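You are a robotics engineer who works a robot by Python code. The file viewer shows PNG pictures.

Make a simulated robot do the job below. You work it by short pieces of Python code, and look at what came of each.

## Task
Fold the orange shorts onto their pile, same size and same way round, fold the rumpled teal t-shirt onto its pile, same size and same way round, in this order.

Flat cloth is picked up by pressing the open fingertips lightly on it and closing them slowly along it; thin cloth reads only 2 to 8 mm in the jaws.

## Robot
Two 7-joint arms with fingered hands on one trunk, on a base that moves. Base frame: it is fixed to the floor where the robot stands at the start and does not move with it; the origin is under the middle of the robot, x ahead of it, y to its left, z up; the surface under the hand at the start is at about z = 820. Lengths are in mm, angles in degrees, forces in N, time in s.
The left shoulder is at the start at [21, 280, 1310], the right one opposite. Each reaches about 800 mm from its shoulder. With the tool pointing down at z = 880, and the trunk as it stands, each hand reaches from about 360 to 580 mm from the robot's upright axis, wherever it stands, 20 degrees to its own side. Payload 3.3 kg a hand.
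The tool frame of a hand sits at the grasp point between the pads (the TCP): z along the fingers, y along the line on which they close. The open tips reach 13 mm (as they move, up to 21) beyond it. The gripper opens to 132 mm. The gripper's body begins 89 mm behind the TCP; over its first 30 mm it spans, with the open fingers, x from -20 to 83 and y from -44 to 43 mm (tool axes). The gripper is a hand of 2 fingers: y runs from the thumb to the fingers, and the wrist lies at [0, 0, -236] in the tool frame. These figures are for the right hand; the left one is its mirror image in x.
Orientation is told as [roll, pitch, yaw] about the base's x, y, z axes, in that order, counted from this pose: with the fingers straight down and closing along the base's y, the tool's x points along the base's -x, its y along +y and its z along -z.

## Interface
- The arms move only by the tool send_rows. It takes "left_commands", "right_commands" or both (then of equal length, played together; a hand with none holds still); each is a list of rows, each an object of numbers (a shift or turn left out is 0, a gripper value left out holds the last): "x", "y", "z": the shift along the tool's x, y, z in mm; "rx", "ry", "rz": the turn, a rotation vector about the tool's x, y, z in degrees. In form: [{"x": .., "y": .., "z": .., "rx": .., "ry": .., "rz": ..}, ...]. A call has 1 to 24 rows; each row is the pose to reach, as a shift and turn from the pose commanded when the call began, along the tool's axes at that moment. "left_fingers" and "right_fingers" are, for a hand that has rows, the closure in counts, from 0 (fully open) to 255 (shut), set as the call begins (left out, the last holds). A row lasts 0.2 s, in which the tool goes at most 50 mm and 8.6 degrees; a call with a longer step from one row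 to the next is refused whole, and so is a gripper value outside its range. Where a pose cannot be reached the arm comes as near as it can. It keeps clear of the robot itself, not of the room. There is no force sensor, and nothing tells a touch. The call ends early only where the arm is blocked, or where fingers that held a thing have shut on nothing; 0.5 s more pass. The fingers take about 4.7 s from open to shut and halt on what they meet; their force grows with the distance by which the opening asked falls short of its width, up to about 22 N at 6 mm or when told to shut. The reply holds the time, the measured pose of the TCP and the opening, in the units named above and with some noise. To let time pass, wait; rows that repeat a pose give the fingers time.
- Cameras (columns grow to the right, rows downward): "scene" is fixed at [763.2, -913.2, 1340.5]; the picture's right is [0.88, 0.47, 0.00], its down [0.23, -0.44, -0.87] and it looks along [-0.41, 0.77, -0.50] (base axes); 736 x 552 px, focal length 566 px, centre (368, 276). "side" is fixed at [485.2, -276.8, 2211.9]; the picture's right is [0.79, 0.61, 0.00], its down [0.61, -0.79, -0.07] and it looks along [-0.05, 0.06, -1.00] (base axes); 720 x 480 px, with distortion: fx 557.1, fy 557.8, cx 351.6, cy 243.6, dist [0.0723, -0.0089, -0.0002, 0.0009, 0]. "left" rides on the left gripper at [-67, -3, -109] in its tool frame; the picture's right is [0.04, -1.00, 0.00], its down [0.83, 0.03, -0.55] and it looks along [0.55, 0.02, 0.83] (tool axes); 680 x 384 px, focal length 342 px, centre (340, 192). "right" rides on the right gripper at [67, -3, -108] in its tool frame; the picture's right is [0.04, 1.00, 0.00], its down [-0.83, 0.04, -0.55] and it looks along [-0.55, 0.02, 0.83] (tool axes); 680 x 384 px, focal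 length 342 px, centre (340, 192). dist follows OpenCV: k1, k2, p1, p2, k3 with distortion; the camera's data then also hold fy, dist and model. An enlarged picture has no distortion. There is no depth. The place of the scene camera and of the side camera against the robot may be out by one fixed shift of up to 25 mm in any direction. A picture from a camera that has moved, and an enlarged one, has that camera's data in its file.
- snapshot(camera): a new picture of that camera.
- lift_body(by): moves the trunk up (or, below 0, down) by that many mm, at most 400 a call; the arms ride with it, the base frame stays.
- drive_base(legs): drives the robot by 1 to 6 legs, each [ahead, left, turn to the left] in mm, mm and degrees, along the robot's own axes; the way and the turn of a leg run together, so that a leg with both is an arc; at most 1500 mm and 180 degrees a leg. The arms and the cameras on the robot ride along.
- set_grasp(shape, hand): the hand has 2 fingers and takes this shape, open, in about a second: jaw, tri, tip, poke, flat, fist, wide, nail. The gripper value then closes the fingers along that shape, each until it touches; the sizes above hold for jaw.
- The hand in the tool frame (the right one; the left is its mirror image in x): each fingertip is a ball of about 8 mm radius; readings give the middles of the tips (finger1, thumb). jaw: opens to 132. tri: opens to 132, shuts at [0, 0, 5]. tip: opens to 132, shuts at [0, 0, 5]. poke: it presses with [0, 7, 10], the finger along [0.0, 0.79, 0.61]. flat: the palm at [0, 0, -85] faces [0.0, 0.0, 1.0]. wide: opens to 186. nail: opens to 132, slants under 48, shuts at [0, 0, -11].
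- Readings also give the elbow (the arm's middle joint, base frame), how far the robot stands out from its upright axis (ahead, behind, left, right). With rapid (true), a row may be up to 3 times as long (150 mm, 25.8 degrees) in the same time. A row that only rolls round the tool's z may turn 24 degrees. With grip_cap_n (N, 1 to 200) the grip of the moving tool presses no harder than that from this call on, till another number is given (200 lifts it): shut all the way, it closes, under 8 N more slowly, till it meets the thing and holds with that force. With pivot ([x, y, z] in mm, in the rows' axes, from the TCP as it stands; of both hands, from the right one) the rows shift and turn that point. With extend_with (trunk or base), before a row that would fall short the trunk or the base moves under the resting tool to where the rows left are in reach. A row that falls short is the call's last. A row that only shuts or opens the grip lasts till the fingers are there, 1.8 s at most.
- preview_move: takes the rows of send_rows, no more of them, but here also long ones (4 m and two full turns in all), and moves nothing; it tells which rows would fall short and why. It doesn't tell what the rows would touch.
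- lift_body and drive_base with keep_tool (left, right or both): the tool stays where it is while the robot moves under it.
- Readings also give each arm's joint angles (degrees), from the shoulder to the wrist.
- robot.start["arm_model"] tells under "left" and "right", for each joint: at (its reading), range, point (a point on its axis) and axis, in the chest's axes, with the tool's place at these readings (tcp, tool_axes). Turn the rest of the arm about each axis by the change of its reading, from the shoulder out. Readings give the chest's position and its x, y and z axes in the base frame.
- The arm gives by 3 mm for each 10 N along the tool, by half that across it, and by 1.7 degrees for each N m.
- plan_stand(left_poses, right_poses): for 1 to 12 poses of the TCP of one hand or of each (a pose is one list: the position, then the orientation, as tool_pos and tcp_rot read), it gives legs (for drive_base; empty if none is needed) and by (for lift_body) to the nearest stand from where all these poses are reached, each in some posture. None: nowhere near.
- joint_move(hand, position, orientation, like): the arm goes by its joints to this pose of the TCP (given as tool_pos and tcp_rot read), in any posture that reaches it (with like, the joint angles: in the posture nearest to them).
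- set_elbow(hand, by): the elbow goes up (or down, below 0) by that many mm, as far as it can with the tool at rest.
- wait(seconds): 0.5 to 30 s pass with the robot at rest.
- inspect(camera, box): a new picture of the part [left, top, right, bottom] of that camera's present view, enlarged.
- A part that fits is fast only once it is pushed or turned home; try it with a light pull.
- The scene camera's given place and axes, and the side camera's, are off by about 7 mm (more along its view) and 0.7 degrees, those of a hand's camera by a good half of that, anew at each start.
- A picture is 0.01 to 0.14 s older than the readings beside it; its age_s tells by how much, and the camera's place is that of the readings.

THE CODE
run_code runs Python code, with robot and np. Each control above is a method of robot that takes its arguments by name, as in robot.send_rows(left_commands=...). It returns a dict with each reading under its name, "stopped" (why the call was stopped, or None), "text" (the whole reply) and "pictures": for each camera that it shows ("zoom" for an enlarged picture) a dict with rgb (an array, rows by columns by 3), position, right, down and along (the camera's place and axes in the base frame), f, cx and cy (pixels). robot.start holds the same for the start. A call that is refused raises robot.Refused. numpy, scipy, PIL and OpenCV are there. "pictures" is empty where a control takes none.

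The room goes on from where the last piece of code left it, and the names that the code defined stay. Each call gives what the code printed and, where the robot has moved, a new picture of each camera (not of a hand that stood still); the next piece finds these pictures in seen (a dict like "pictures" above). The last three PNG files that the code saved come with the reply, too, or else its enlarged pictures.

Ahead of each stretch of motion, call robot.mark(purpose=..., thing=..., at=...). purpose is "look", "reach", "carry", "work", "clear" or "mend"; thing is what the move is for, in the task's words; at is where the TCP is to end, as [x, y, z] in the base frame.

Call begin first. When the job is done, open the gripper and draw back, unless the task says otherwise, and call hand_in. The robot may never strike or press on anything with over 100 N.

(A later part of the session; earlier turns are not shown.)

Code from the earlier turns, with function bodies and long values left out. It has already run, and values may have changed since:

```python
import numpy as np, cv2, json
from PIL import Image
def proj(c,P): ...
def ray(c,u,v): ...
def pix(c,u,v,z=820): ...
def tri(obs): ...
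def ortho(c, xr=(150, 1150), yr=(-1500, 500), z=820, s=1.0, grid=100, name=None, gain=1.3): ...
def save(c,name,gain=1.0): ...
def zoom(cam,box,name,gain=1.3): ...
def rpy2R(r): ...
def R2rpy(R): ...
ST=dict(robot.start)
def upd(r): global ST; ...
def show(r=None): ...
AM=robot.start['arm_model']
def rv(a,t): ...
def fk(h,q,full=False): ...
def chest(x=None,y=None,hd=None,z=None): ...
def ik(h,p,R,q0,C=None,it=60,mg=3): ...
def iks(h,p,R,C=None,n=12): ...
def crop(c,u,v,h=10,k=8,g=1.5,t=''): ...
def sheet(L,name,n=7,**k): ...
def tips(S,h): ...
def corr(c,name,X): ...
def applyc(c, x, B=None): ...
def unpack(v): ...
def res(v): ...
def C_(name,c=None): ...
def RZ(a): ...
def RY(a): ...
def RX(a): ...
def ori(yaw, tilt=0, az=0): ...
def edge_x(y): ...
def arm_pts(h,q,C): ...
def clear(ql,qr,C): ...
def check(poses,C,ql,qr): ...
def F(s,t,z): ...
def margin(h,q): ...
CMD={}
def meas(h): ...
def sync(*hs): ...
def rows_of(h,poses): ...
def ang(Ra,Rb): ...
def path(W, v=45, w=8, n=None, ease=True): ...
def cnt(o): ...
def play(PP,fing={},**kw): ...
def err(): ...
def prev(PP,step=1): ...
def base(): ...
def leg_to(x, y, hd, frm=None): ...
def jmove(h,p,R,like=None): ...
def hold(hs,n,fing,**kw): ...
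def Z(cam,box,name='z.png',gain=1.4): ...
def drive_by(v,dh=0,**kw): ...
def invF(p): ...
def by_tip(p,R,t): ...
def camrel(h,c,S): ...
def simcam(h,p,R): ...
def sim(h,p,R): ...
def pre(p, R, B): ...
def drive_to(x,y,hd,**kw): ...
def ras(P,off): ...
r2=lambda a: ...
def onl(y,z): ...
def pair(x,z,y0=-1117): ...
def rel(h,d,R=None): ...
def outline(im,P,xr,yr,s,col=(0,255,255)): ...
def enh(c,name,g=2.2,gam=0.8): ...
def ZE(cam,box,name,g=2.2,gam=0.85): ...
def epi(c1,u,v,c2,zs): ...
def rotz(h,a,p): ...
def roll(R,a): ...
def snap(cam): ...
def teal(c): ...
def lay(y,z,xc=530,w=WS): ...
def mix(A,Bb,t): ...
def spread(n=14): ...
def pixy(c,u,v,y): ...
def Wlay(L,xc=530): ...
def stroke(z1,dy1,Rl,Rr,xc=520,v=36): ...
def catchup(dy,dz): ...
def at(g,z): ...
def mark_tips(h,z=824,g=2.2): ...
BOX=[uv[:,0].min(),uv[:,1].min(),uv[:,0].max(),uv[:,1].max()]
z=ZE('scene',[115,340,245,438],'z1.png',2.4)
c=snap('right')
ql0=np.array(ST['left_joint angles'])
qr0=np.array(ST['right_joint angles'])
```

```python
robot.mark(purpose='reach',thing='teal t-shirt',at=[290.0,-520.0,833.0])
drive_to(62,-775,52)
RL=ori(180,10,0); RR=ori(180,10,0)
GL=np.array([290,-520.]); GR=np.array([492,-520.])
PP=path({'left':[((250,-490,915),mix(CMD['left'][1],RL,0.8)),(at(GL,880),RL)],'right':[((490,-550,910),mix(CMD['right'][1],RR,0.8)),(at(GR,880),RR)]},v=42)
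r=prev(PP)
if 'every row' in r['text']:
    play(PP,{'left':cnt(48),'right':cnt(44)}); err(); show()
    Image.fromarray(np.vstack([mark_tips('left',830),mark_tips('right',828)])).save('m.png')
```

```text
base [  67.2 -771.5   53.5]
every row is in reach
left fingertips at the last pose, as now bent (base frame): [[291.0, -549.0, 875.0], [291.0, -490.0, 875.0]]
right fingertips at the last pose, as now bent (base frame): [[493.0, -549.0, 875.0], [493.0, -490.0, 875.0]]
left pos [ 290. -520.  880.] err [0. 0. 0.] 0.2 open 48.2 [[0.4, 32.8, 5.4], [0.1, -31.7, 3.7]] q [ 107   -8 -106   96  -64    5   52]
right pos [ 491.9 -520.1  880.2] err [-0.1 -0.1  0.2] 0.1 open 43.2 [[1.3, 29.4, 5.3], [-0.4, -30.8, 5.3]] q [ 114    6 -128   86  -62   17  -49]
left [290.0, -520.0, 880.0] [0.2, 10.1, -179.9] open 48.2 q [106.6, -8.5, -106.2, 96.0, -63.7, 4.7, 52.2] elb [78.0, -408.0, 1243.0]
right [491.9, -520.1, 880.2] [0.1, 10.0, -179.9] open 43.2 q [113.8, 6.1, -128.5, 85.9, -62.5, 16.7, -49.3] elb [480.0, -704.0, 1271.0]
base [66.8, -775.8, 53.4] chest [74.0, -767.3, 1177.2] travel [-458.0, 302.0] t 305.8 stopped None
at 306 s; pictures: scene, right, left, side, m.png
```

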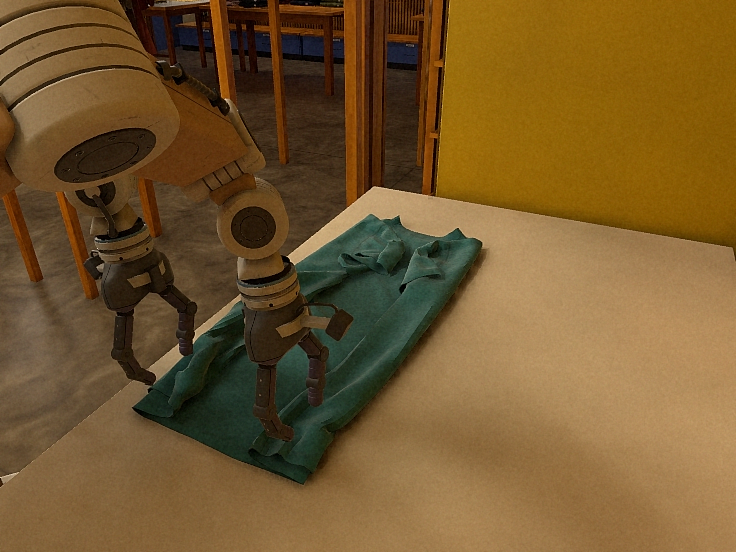

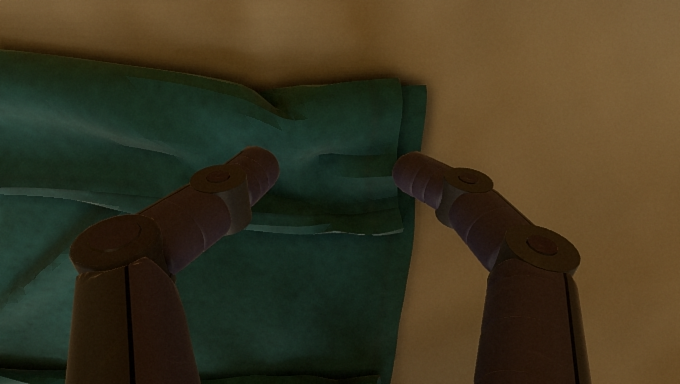

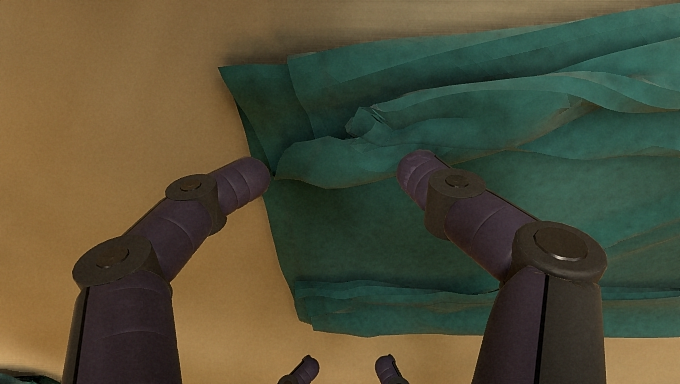

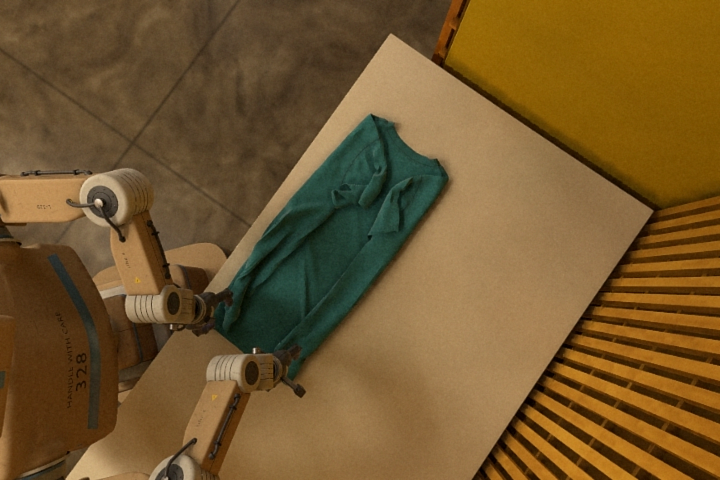

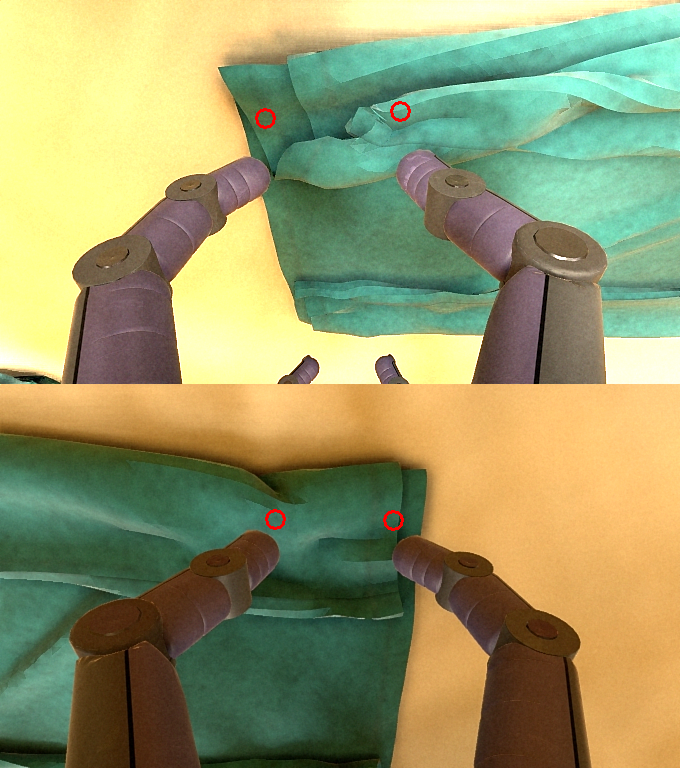

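```python
c=snap('side')
uv=proj(c,np.array([[570,150,830],[230,150,830],[570,-200,830],[230,-200,830]],float))
z=ZE('side',[uv[:,0].min(),uv[:,1].min(),uv[:,0].max(),uv[:,1].max()],'z2.png')
ortho(z,(220,570),(-200,150),z=826,s=2.4,grid=25,name='o1.png',gain=2.2)
GL=np.array([290,-515.]); GR=np.array([493,-518.])
PP=path({'left':[(at(GL,852),RL),(at(GL,834),RL)],'right':[(at(GR,852),RR),(at(GR,833),RR)]},v=14)
play(PP); err()
hold(['left','right'],2,{'left':255,'right':255}); err()
```

```text
left pos [ 290.  -514.   837.4] err [0.  1.  3.4] 0.5 open 48.8 [[0.4, 32.8, 5.4], [0.1, -31.7, 3.7]] q [ 101   -9 -111   93  -61    0   49]
right pos [ 493.1 -516.7  837.5] err [0.1 1.3 4.5] 0.3 open 45.2 [[-0.2, 30.1, 5.1], [0.1, -30.1, 3.3]] q [ 106    6 -126   81  -64   10  -52]
left pos [ 290.4 -513.2  837. ] err [0.4 1.8 3. ] 0.4 open 12.9 [[0.1, -5.1, 2.7], [-0.6, -24.3, 2.7]] q [ 101   -9 -111   93  -61    0   49]
right pos [ 492.7 -515.4  836.5] err [-0.3  2.6  3.5] 0.5 open 12.2 [[-0.2, -3.7, 2.0], [0.2, -21.4, 3.6]] q [ 106    6 -126   82  -64   10  -52]
at 311 s; pictures: scene, right, left, side, z2.png, o1.png
```

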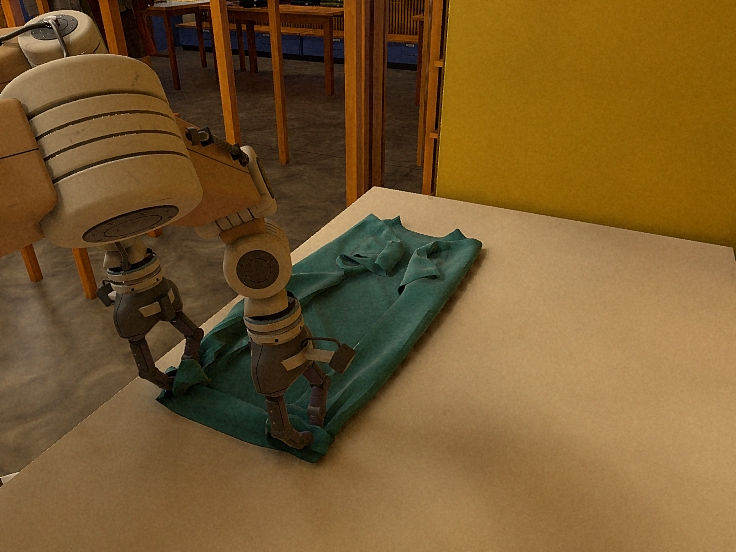

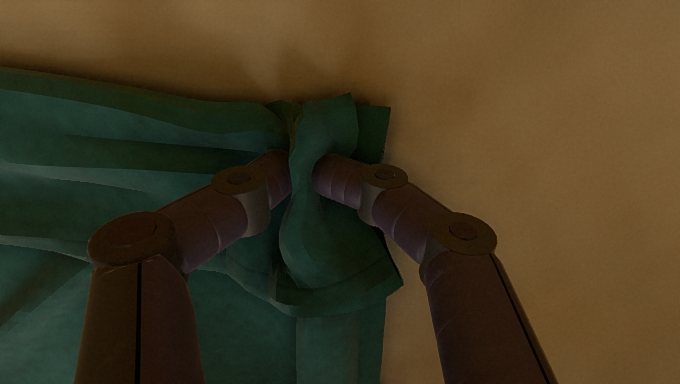

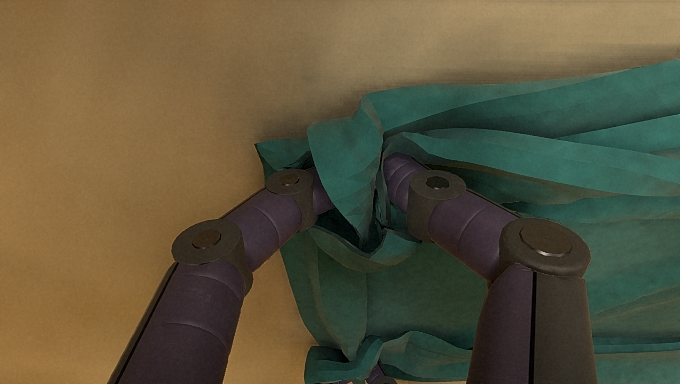

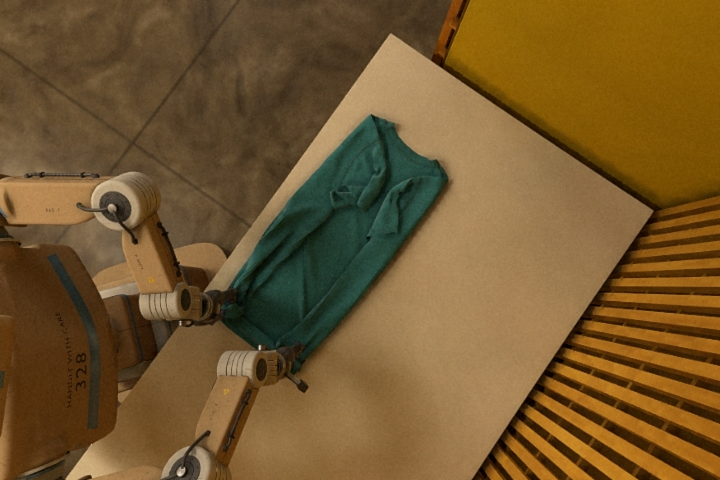

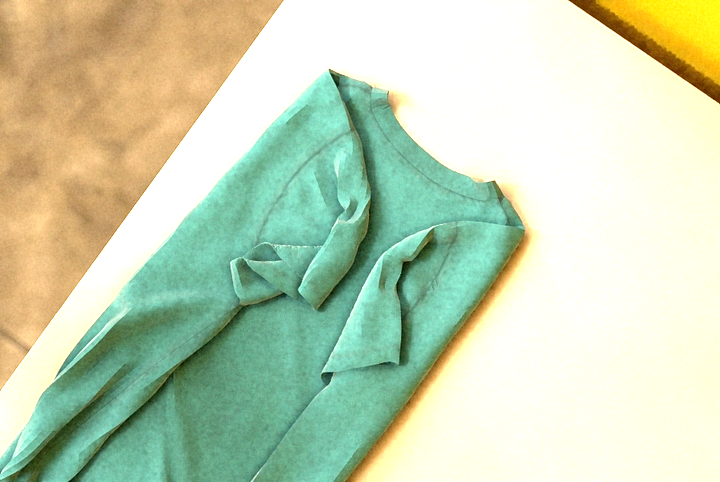

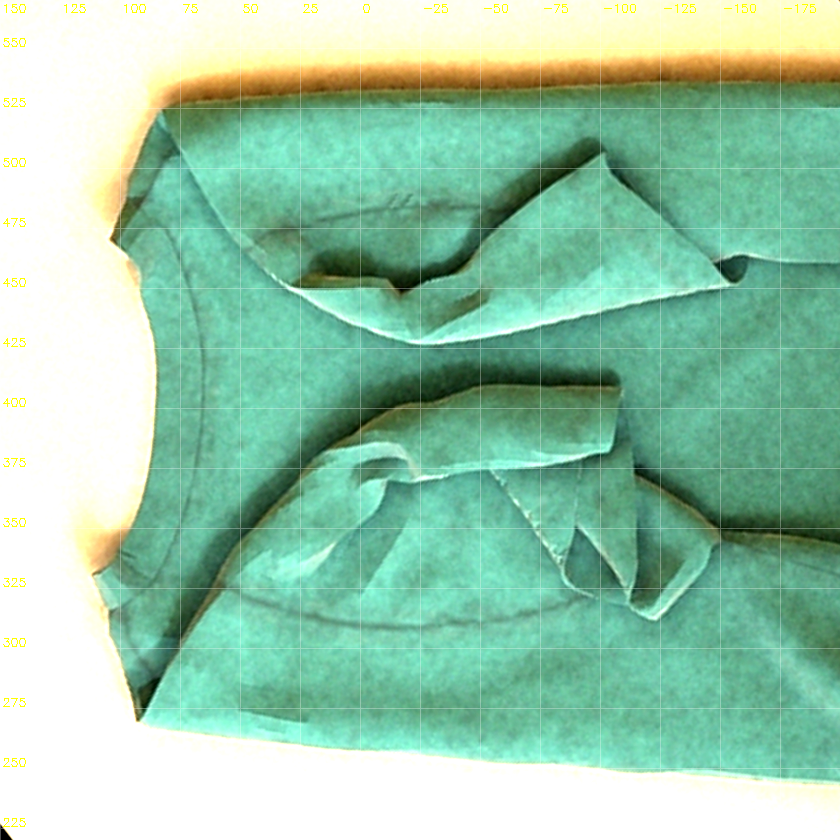

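```python
robot.mark(purpose='work',thing='teal t-shirt',at=[290.0,-10.0,865.0])
RL2=ori(180,14,40); RR2=ori(180,16,50)
PP=path({'left':[((290,-508,860),RL),((289,-425,972),RL2)],'right':[((493,-511,860),RR),((496,-428,972),RR2)]},v=26)
r=prev(PP)
if 'every row' in r['text']:
    play(PP); err()
    ZE('scene',[86,178,516,528],'z1.png',1.8)
```

```text
every row is in reach
left fingertips at the last pose, as now bent (base frame): [[290.0, -420.0, 971.0], [289.0, -401.0, 973.0]]
right fingertips at the last pose, as now bent (base frame): [[496.0, -425.0, 971.0], [496.0, -406.0, 974.0]]
left pos [ 289.6 -424.9  971.9] err [ 0.6  0.1 -0.1] 0.1 open 12.5 [[0.1, -5.1, 2.7], [-0.6, -24.3, 2.7]] q [ 120   -2 -106   92  -70   13   42]
right pos [ 496.1 -428.2  972. ] err [ 0.1 -0.2  0. ] 0.3 open 11.6 [[-0.2, -3.7, 2.0], [0.2, -21.4, 3.6]] q [ 118    3 -120   71  -66   19  -58]
at 314 s; pictures: scene, right, left, side, z1.png
```

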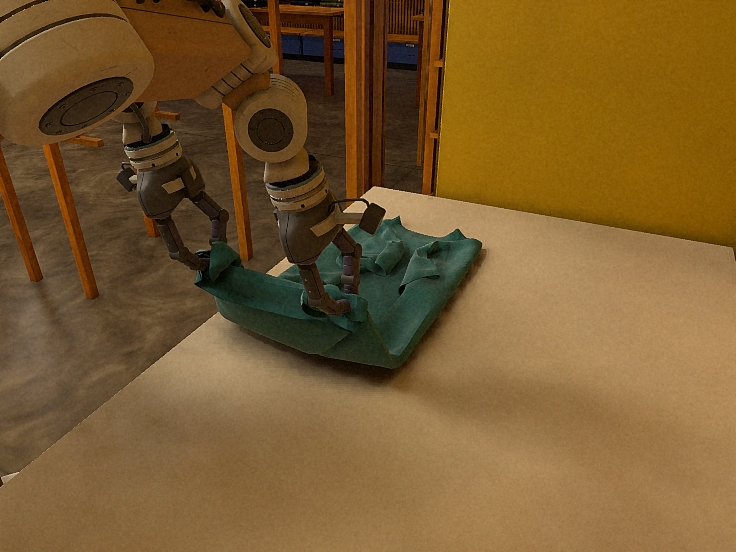

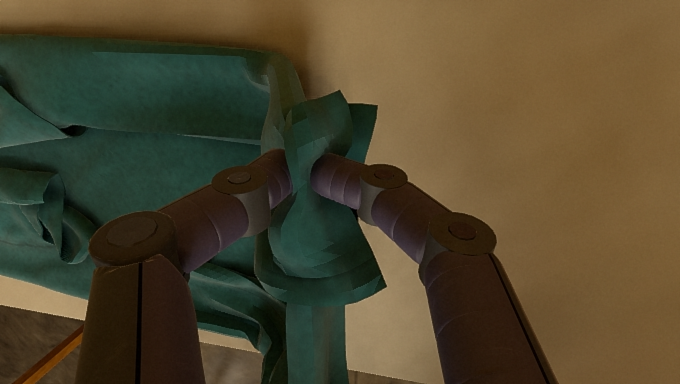

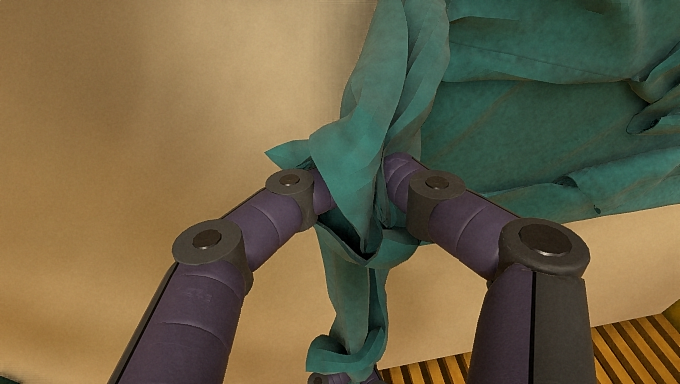

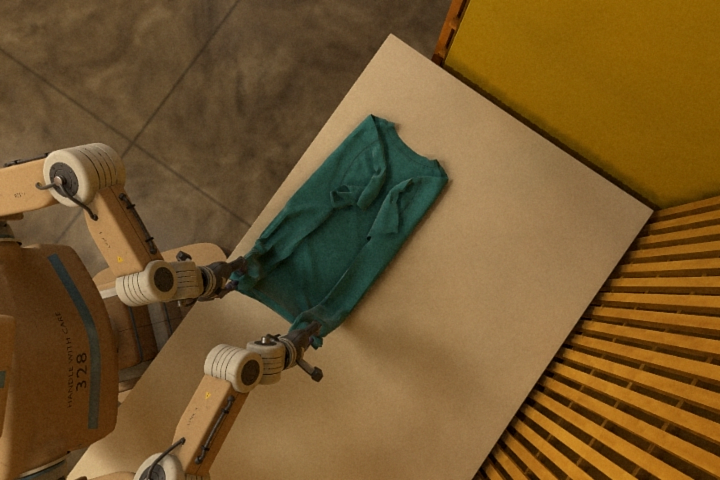

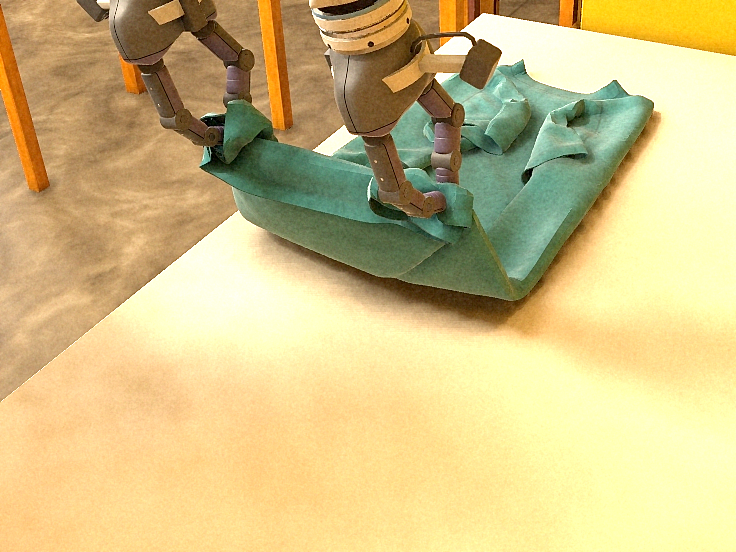

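```python
drive_by((-4,315)); err(); print(base())
z=ZE('side',BOX,'z2.png')
ortho(z,(200,600),(-620,160),z=830,s=1.6,grid=50,name='o1.png',gain=2.0)
ZE('scene',[200,130,520,370],'z1.png',1.8)
```

```text
left pos [ 284.9 -108.6  971.8] err [0. 0. 0.] 0.0 open 12.5 [[0.1, -5.1, 2.7], [-0.6, -24.3, 2.7]] q [ 120   -2 -106   92  -70   13   42]
right pos [ 491.5 -112.1  971.5] err [0. 0. 0.] 0.0 open 11.6 [[-0.2, -3.7, 2.0], [0.2, -21.4, 3.6]] q [ 118    3 -120   70  -66   19  -58]
(np.float64(64.20108786877547), np.float64(-454.194402064145), np.float64(53.48786665143399))
at 317 s; pictures: scene, right, left, side, z2.png, o1.png, z1.png
```

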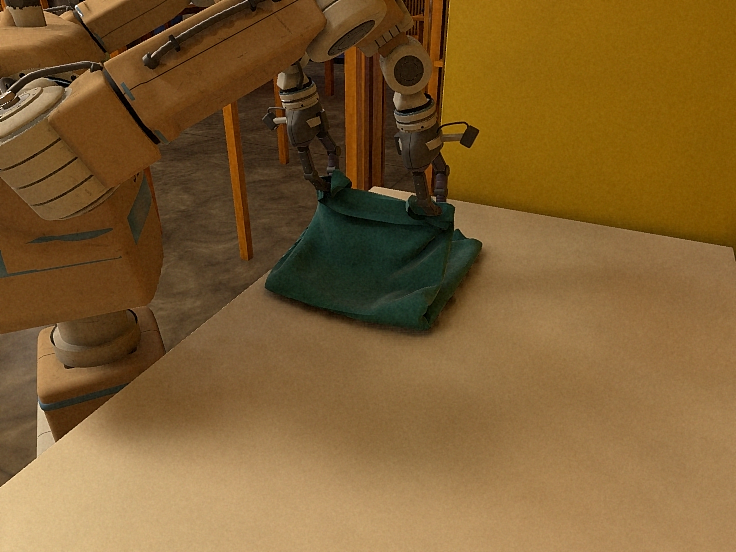

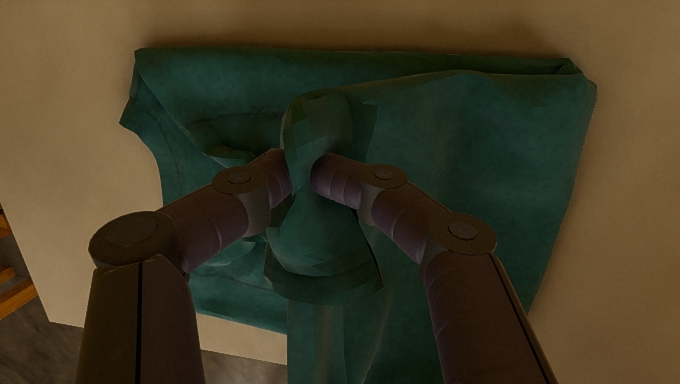

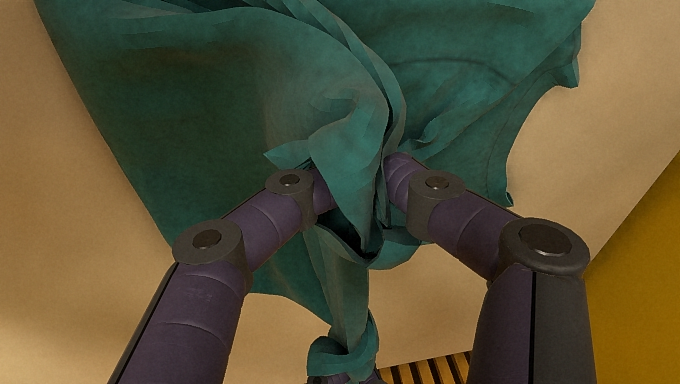

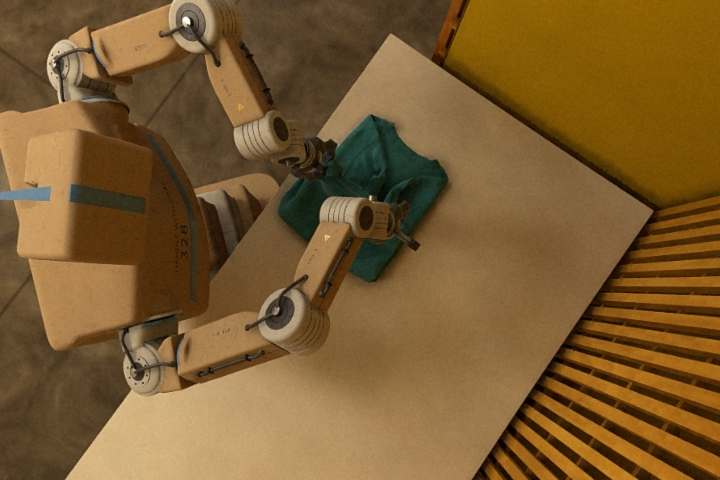

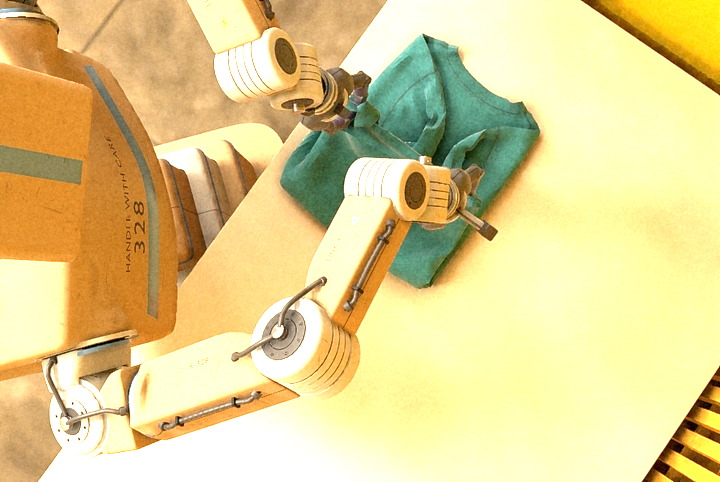

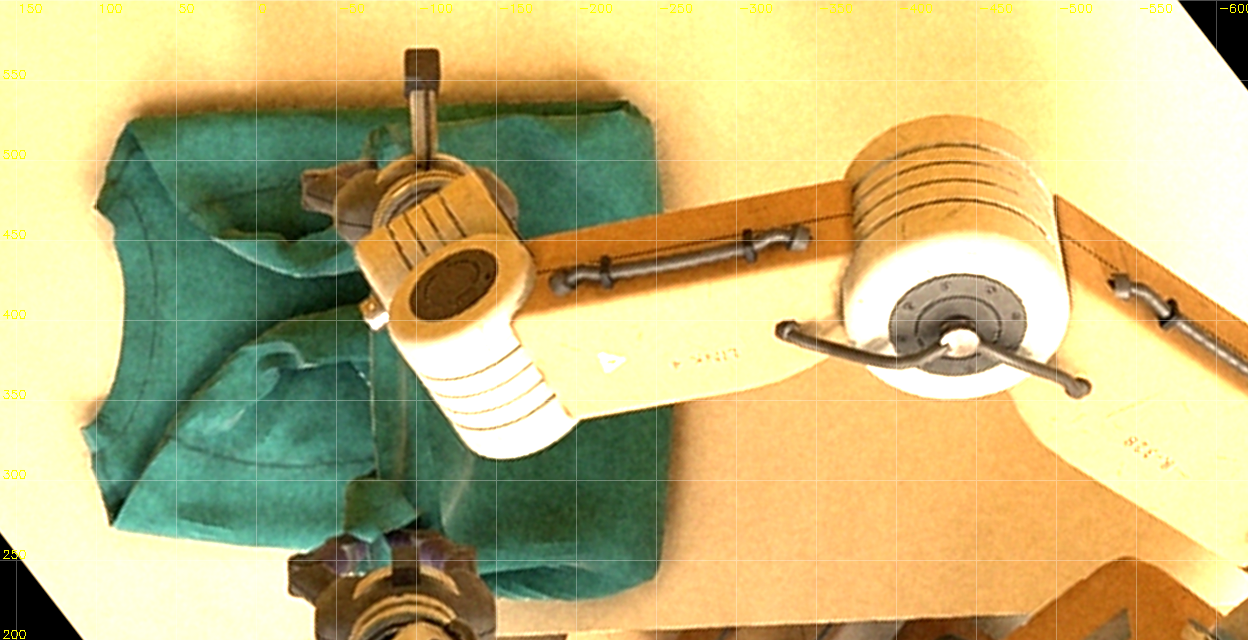

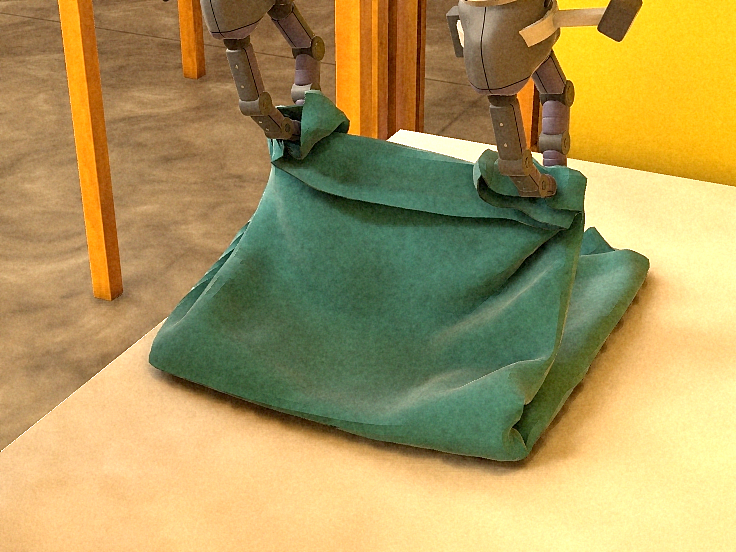

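```python
RL3=ori(180,14,55); RR3=ori(180,21,80)
PP=path({'left':[((294,-52,925),mix(RL2,RL3,.6)),((300,-24,868),RL3)],'right':[((498,-55,925),mix(RR2,RR3,.6)),((502,-28,866),RR3)]},v=24)
r=prev(PP)
if 'every row' in r['text']:
    play(PP); err()
    z=ZE('side',BOX,'z2.png')
    ortho(z,(200,600),(-320,160),z=835,s=2,grid=50,name='o1.png',gain=2.0)
    ZE('scene',[230,150,510,360],'z1.png',1.8)
```

```text
every row is in reach
left fingertips at the last pose, as now bent (base frame): [[300.0, -19.0, 868.0], [300.0, 0.0, 870.0]]
right fingertips at the last pose, as now bent (base frame): [[502.0, -24.0, 866.0], [502.0, -6.0, 872.0]]
left pos [300.1 -24.2 867.6] err [ 0.1 -0.2 -0.4] 0.2 open 12.5 [[0.1, -5.1, 2.7], [-0.6, -24.3, 2.7]] q [ 106   -5 -120   72  -62    8   26]
right pos [502.2 -27.3 866.6] err [0.2 0.7 0.6] 0.3 open 11.6 [[-0.4, -2.4, 0.7], [0.2, -21.4, 3.6]] q [  98   -6 -128   38  -47   24  -67]
at 320 s; pictures: scene, right, left, side, z2.png, o1.png, z1.png
```

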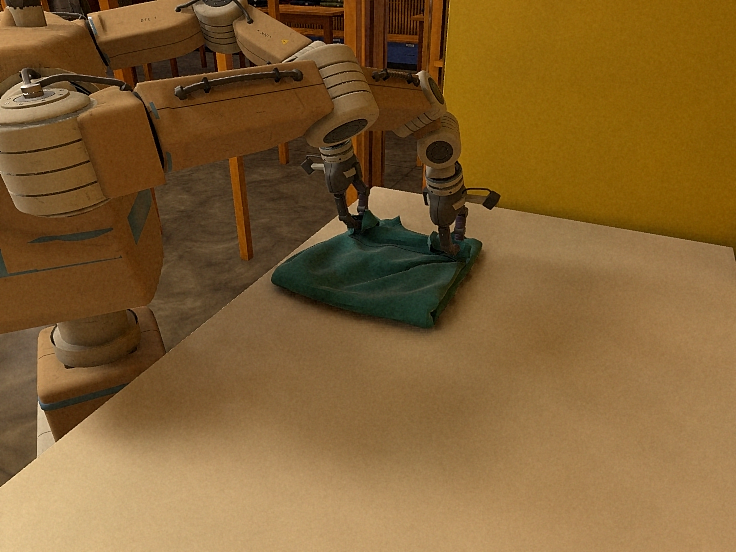

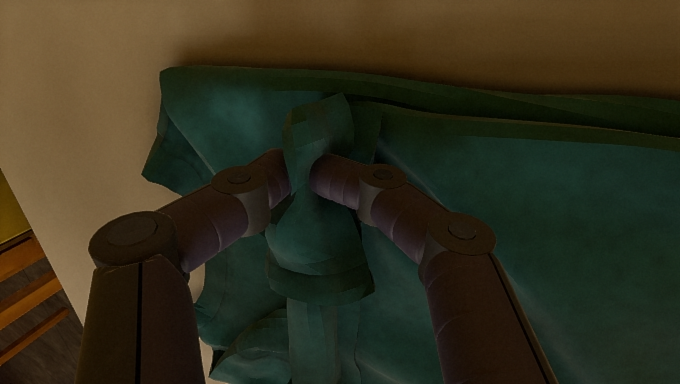

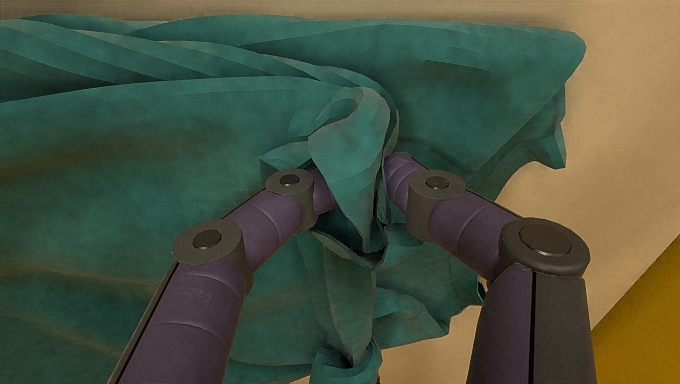

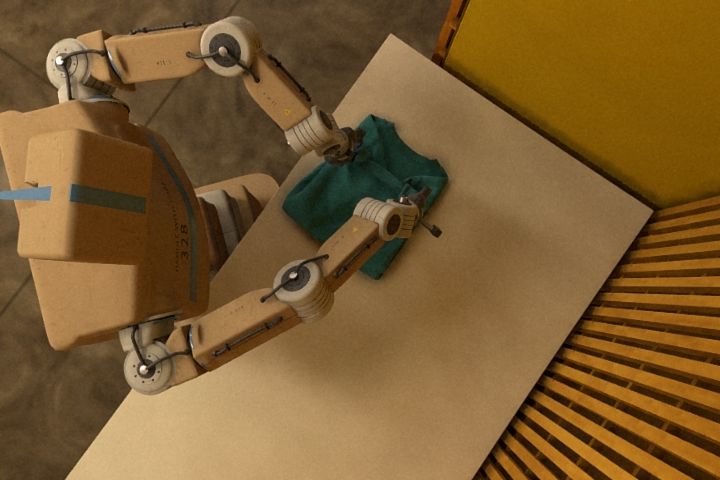

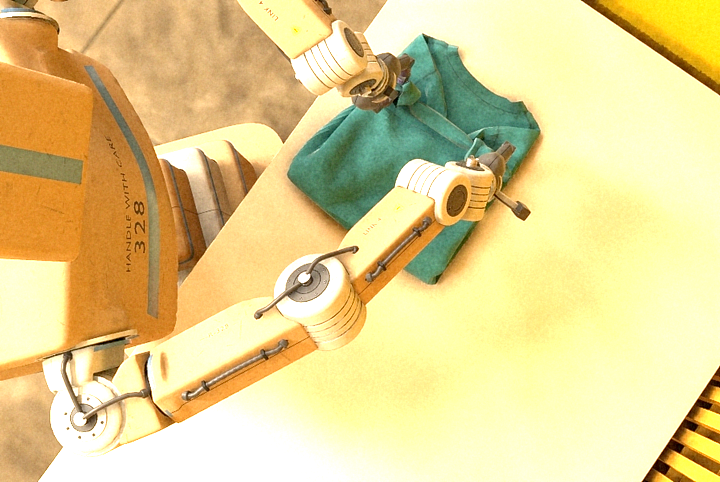

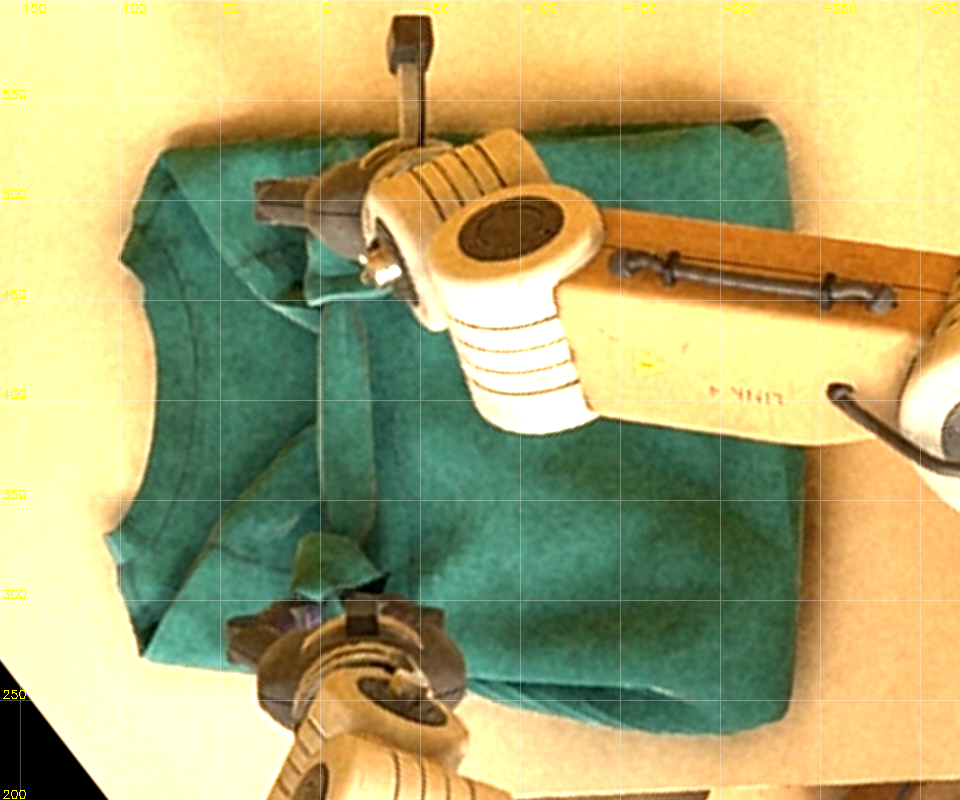

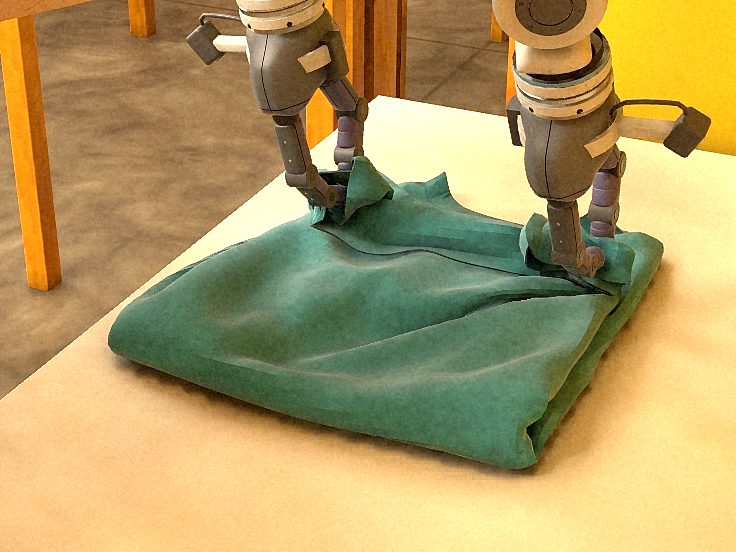

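```python
ql0=np.array(ST['left_joint angles']); qr0=np.array(ST['right_joint angles'])
B=(56,-280,53.5); C=chest(*B,1177)
def Wb(B,f,l,z): return np.array([B[0],B[1],0])+RZ(B[2])@np.array([f,l,z],float)
poses=[(CMD['left'][0],RL3,CMD['right'][0],RR3),
       ((300,40,875),ori(180,10,0),(500,36,875),ori(180,10,0)),
       ((300,40,838),ori(180,10,0),(500,36,838),ori(180,10,0)),
       ((305,20,1000),ori(178,30,60),(503,12,1000),ori(178,30,60)),
       ((320,30,1140),ori(170,55,65),(515,0,1140),ori(170,55,65)),
       (Wb(B,580,100,1250),ori(B[2]+90,75,B[2]),Wb(B,580,-100,1250),ori(B[2]+90,75,B[2]))]
ql,qr=check(poses,C,ql0,qr0)
print(fk('left',ql,True)[2][:3], fk('right',qr,True)[2][:3])
B2=(122,-1109,6.2); C2=chest(*B2,1177)
for f in (760,780,790,800,810):
  for tl,yw in ((90,0),(90,12),(100,12)):
    P=[(Wb(B2,f,100,1165),RZ(-yw*0)@ori(B2[2]+90-yw,tl,B2[2]-yw),Wb(B2,f,-100,1165),ori(B2[2]+90+yw,tl,B2[2]+yw))]
    print(f,tl,yw,Wb(B2,f,0,0)[:2].round(),end=' '); check(P,C2,ql,qr)
```

```text
[2. 0. 0. 0.] [  97  -20 -100   80  -81   -6   47] [ 105   33 -120  103  -51   -7  -58] [122.  41. 140.  84.]
[0. 0. 0. 0.] [ 96  -5 -99  77 -74   2  29] [ 102   -6 -131   49  -68   27  -69] [63. 64. 61. 98.]
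[0. 0. 0. 0.] [  91   -6 -102   75  -70   -1   27] [  97   -7 -132   46  -65   25  -69] [65. 64. 62. 61.]
[0. 0. 0. 0.] [ 123  -20 -101   90  -81    4   54] [ 119   26 -111  105  -66   -5  -46] [ 93.  15. 113. 212.]
[22.  5.  0.  0.] [ 149  -20 -101   98  -81    6   49] [ 132   40 -104  124  -67  -19  -32] [127.  16. 105. 297.]
[0. 0. 0. 0.] [ 145    2 -122   97  -59  -24    4] [ 133    8 -104   94  -73  -33   -5] [ 92.  63.  65. 297.]
[[ 16.1        216.9          0.5       ]
 [ 16.08066023 282.89998909   0.39480559]
 [ 65.55614708 285.91300018  72.29639086]] [[  16.1        -211.4           1.4       ]
 [  16.11516743 -277.49984348    1.57453311]
 [  79.00772916 -289.47168656   61.09235105]]
760 90 0 [  878. -1027.] [0. 0. 0. 0.] [ 109  -10 -144   46  -23  -34  -19] [ 106   -5 -131   47  -20  -38  -34] [100.  52.  60. 295.]
760 90 12 [  878. -1027.] [0. 0. 0. 0.] [ 111    0 -144   55   -2  -31  -33] [ 108    4 -134   55   -1  -31  -44] [120.  71.  77. 295.]
760 100 12 [  878. -1027.] [0. 0. 0. 0.] [ 103    1 -144   50   11  -40  -42] [ 103    1 -144   51   11  -40  -42] [120.  77.  75. 254.]
780 90 0 [  897. -1025.] [0. 0. 0. 0.] [ 103  -13 -144   30  -20  -26  -25] [ 101   -9 -132   32  -17  -30  -39] [100.  54.  57. 295.]
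780 90 12 [  897. -1025.] [0. 0. 0. 0.] [ 106   -2 -144   42   -1  -24  -34] [ 103    1 -134   42   -1  -24  -45] [120.  69.  73. 295.]
780 100 12 [  897. -1025.] [0. 0. 0. 0.] [  98   -3 -144   36   10  -32  -40] [  98   -3 -144   36   10  -32  -40] [120.  72.  71. 254.]
790 90 0 [  907. -1024.] [0. 0. 0. 0.] [  94  -15 -127   11  -13  -21  -49] [  95  -15 -131   13  -14  -21  -44] [100.  51.  52. 295.]
790 90 12 [  907. -1024.] [0. 0. 0. 0.] [ 102   -5 -144   33   -1  -19  -34] [ 100   -2 -133   34    0  -20  -45] [120.  68.  69. 295.]
790 100 12 [  907. -1024.] [0. 0. 0. 0.] [  93   -6 -144   24   10  -26  -39] [  94   -6 -144   25   10  -26  -39] [120.  67.  66. 254.]
800 90 0 [  917. -1023.] [10.  0.  9.  0.] [ 89 -15 -94   7   0 -22 -86] [ 90  -9 -95  20   0 -29 -85] [107.  50.  58. 290.]
800 90 12 [  917. -1023.] [0. 0. 0. 0.] [  96   -9 -144   17   -1  -11  -35] [  95   -7 -133   18    0  -11  -46] [120.  62.  62. 295.]
800 100 12 [  917. -1023.] [8. 0. 7. 0.] [  86  -11 -144    5    9  -16  -38] [  92   -7 -144   20   10  -24  -39] [125.  56.  64. 253.]
810 90 0 [  927. -1022.] [19.  0. 18.  0.] [ 89 -15 -95   7   0 -21 -86] [ 90  -8 -95  20   0 -28 -85] [113.  50.  59. 290.]
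810 90 12 [  927. -1022.] [10.  0. 11.  0.] [  97   -7 -143   21    0  -13  -35] [  91  -12 -134    5    0   -4  -46] [124.  64.  56. 281.]
810 100 12 [  927. -1022.] [17.  1. 17.  1.] [  86  -11 -144    5    9  -15  -38] [  92   -7 -144   20    9  -23  -38] [131.  57.  65. 255.]
at 320 s; pictures: none, as the robot has not moved
```

```python
B=(57,-305,53.5); C=chest(*B,1177)
poses=[(CMD['left'][0],RL3,CMD['right'][0],RR3),
       ((300,40,875),ori(180,10,0),(500,36,875),ori(180,16,0)),
       ((300,40,838),ori(180,10,0),(500,36,838),ori(180,16,0))]
check(poses,C,ql0,qr0)
drive_to(*B,keep_tool='both'); err()
robot.mark(purpose='clear',thing='teal t-shirt',at=[300.0,40.0,900.0])
pl,pr=CMD['left'][0].copy(),CMD['right'][0].copy()
PP=path({'left':[(pl+[0,36,0],mix(RL3,RL,.4))],'right':[(pr+[0,36,1],mix(RR3,RR,.4))]},n=7,ease=False)
r=prev(PP)
if 'every row' in r['text']:
    play(PP,{'left':cnt(50),'right':cnt(50)}); err()
    ZE('scene',[300,150,510,307],'z1.png',1.8)
```

```text
[0. 0. 0. 0.] [ 104  -19 -111   82  -70    3   48] [ 104   28 -119   97  -50   -4  -58] [120.  39. 130.  84.]
[0. 0. 0. 0.] [ 103   -5 -112   77  -62   12   31] [  98  -18 -141   32  -69   32  -72] [27. 62. 48. 96.]
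[0. 0. 0. 0.] [  98   -6 -114   75  -59    9   30] [  91  -20 -144   25  -67   33  -72] [27. 63. 46. 59.]
base [  56.9 -330.9   53.4]
left pos [298.9 -26.  868.5] err [0. 0. 0.] 0.0 open 12.5 [[0.1, -5.1, 2.7], [-0.6, -24.3, 2.7]] q [ 107  -16 -112   84  -68    3   46]
right pos [501.6 -31.2 866.8] err [0. 0. 0.] 0.0 open 11.6 [[-0.4, -2.4, 0.7], [0.2, -21.4, 3.6]] q [ 106   24 -120   91  -50   -2  -58]
every row is in reach
left fingertips at the last pose, as now bent (base frame): [[299.0, 16.0, 867.0], [299.0, 35.0, 869.0]]
right fingertips at the last pose, as now bent (base frame): [[501.0, 10.0, 868.0], [501.0, 29.0, 870.0]]
left pos [299.1   9.9 868.2] err [ 0.2 -0.1 -0.3] 0.2 open 50.8 [[0.3, 33.4, 5.2], [-0.1, -34.0, 3.5]] q [ 106   -9 -113   81  -64    6   38]
right pos [501.7   7.4 868.1] err [0.1 2.6 0.3] 0.2 open 49.5 [[-0.9, 33.7, 6.0], [0.5, -33.6, 4.9]] q [ 105    7 -122   67  -57   12  -62]
at 327 s; pictures: scene, right, left, side, z1.png
```

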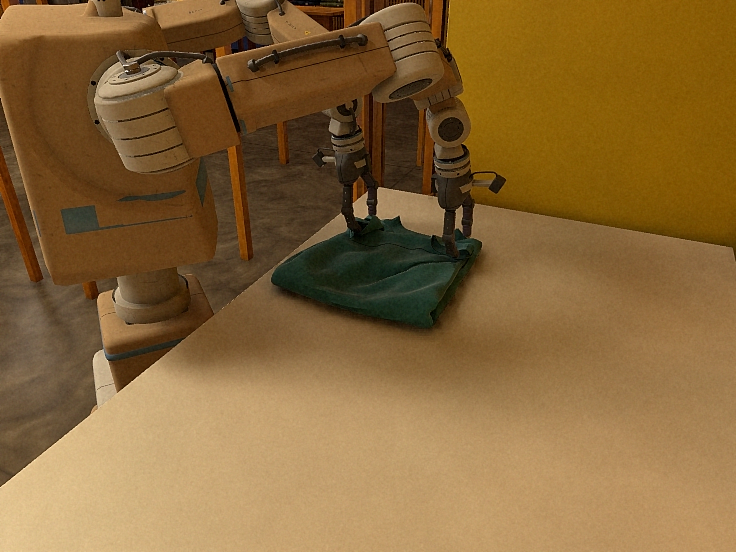

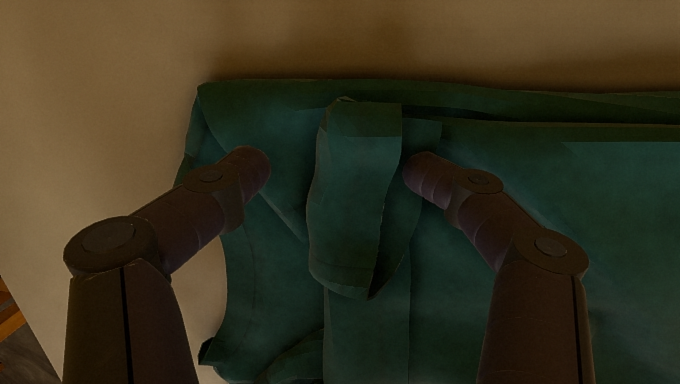

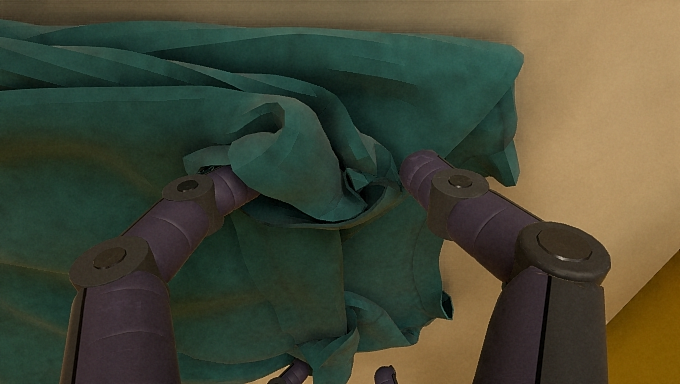

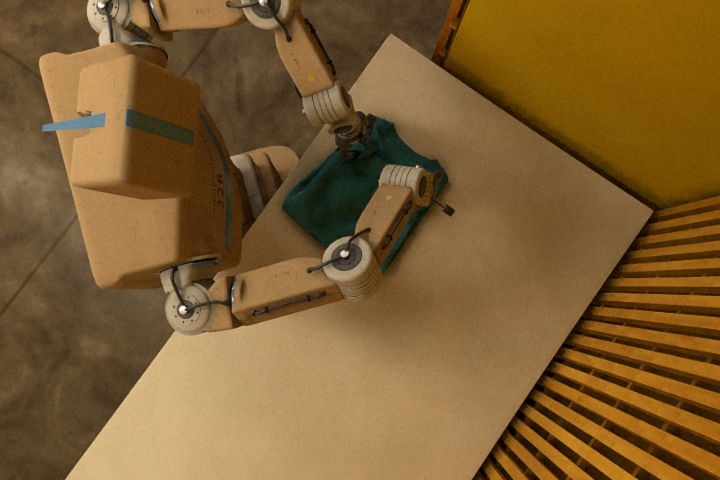

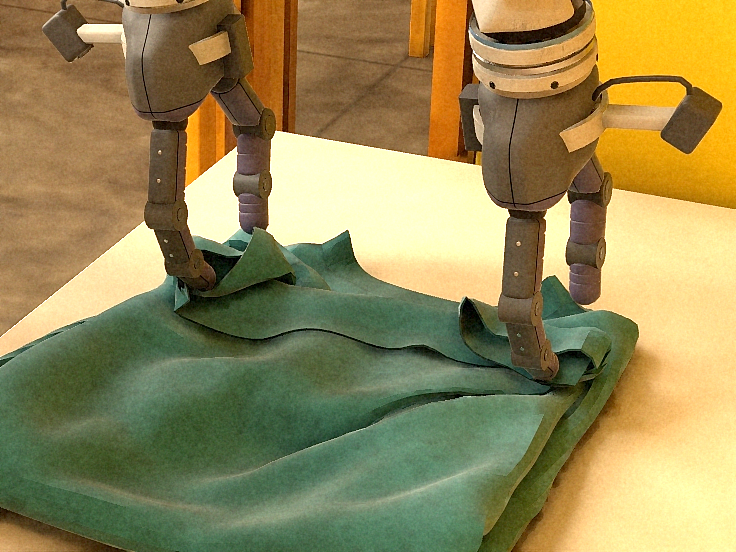

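```python
show(); print(base()); print([np.round(t,1) for h in ('left','right') for t in tips(ST,h)])
a=snap('left'); b=snap('right')
Image.fromarray(np.clip(np.vstack([a['rgb'],b['rgb']])*2.8,0,255).astype(np.uint8)).save('m.png')
z=ZE('side',BOX,'z2.png')
ortho(z,(200,600),(-320,160),z=840,s=2,grid=50,name='o1.png',gain=2.0)
z=ZE('scene',[330,190,490,290],'z1.png',2.0)
```

```text
left [299.1, 9.9, 868.2] [-7.1, 8.7, 179.5] open 50.8 q [105.7, -9.1, -113.1, 80.8, -64.3, 6.4, 37.9] elb [68.0, 33.0, 1235.0]
right [501.7, 7.4, 868.1] [-12.4, 6.2, 179.2] open 49.5 q [104.7, 6.8, -122.5, 67.1, -57.1, 12.1, -62.2] elb [476.0, -257.0, 1228.0]
base [54.2, -332.9, 53.5] chest [62.2, -326.7, 1177.1] travel [-459.0, 302.0] t 325.7 stopped None
(np.float64(56.695727151879694), np.float64(-330.08570235157276), np.float64(53.39726439210063))
[array([300.5, -22.6, 859.1]), array([299.2,  44.1, 868.9]), array([501.8, -24.2, 855. ]), array([502.4,  41.3, 870.6])]
at 334 s; pictures: z2.png, o1.png, z1.png
```

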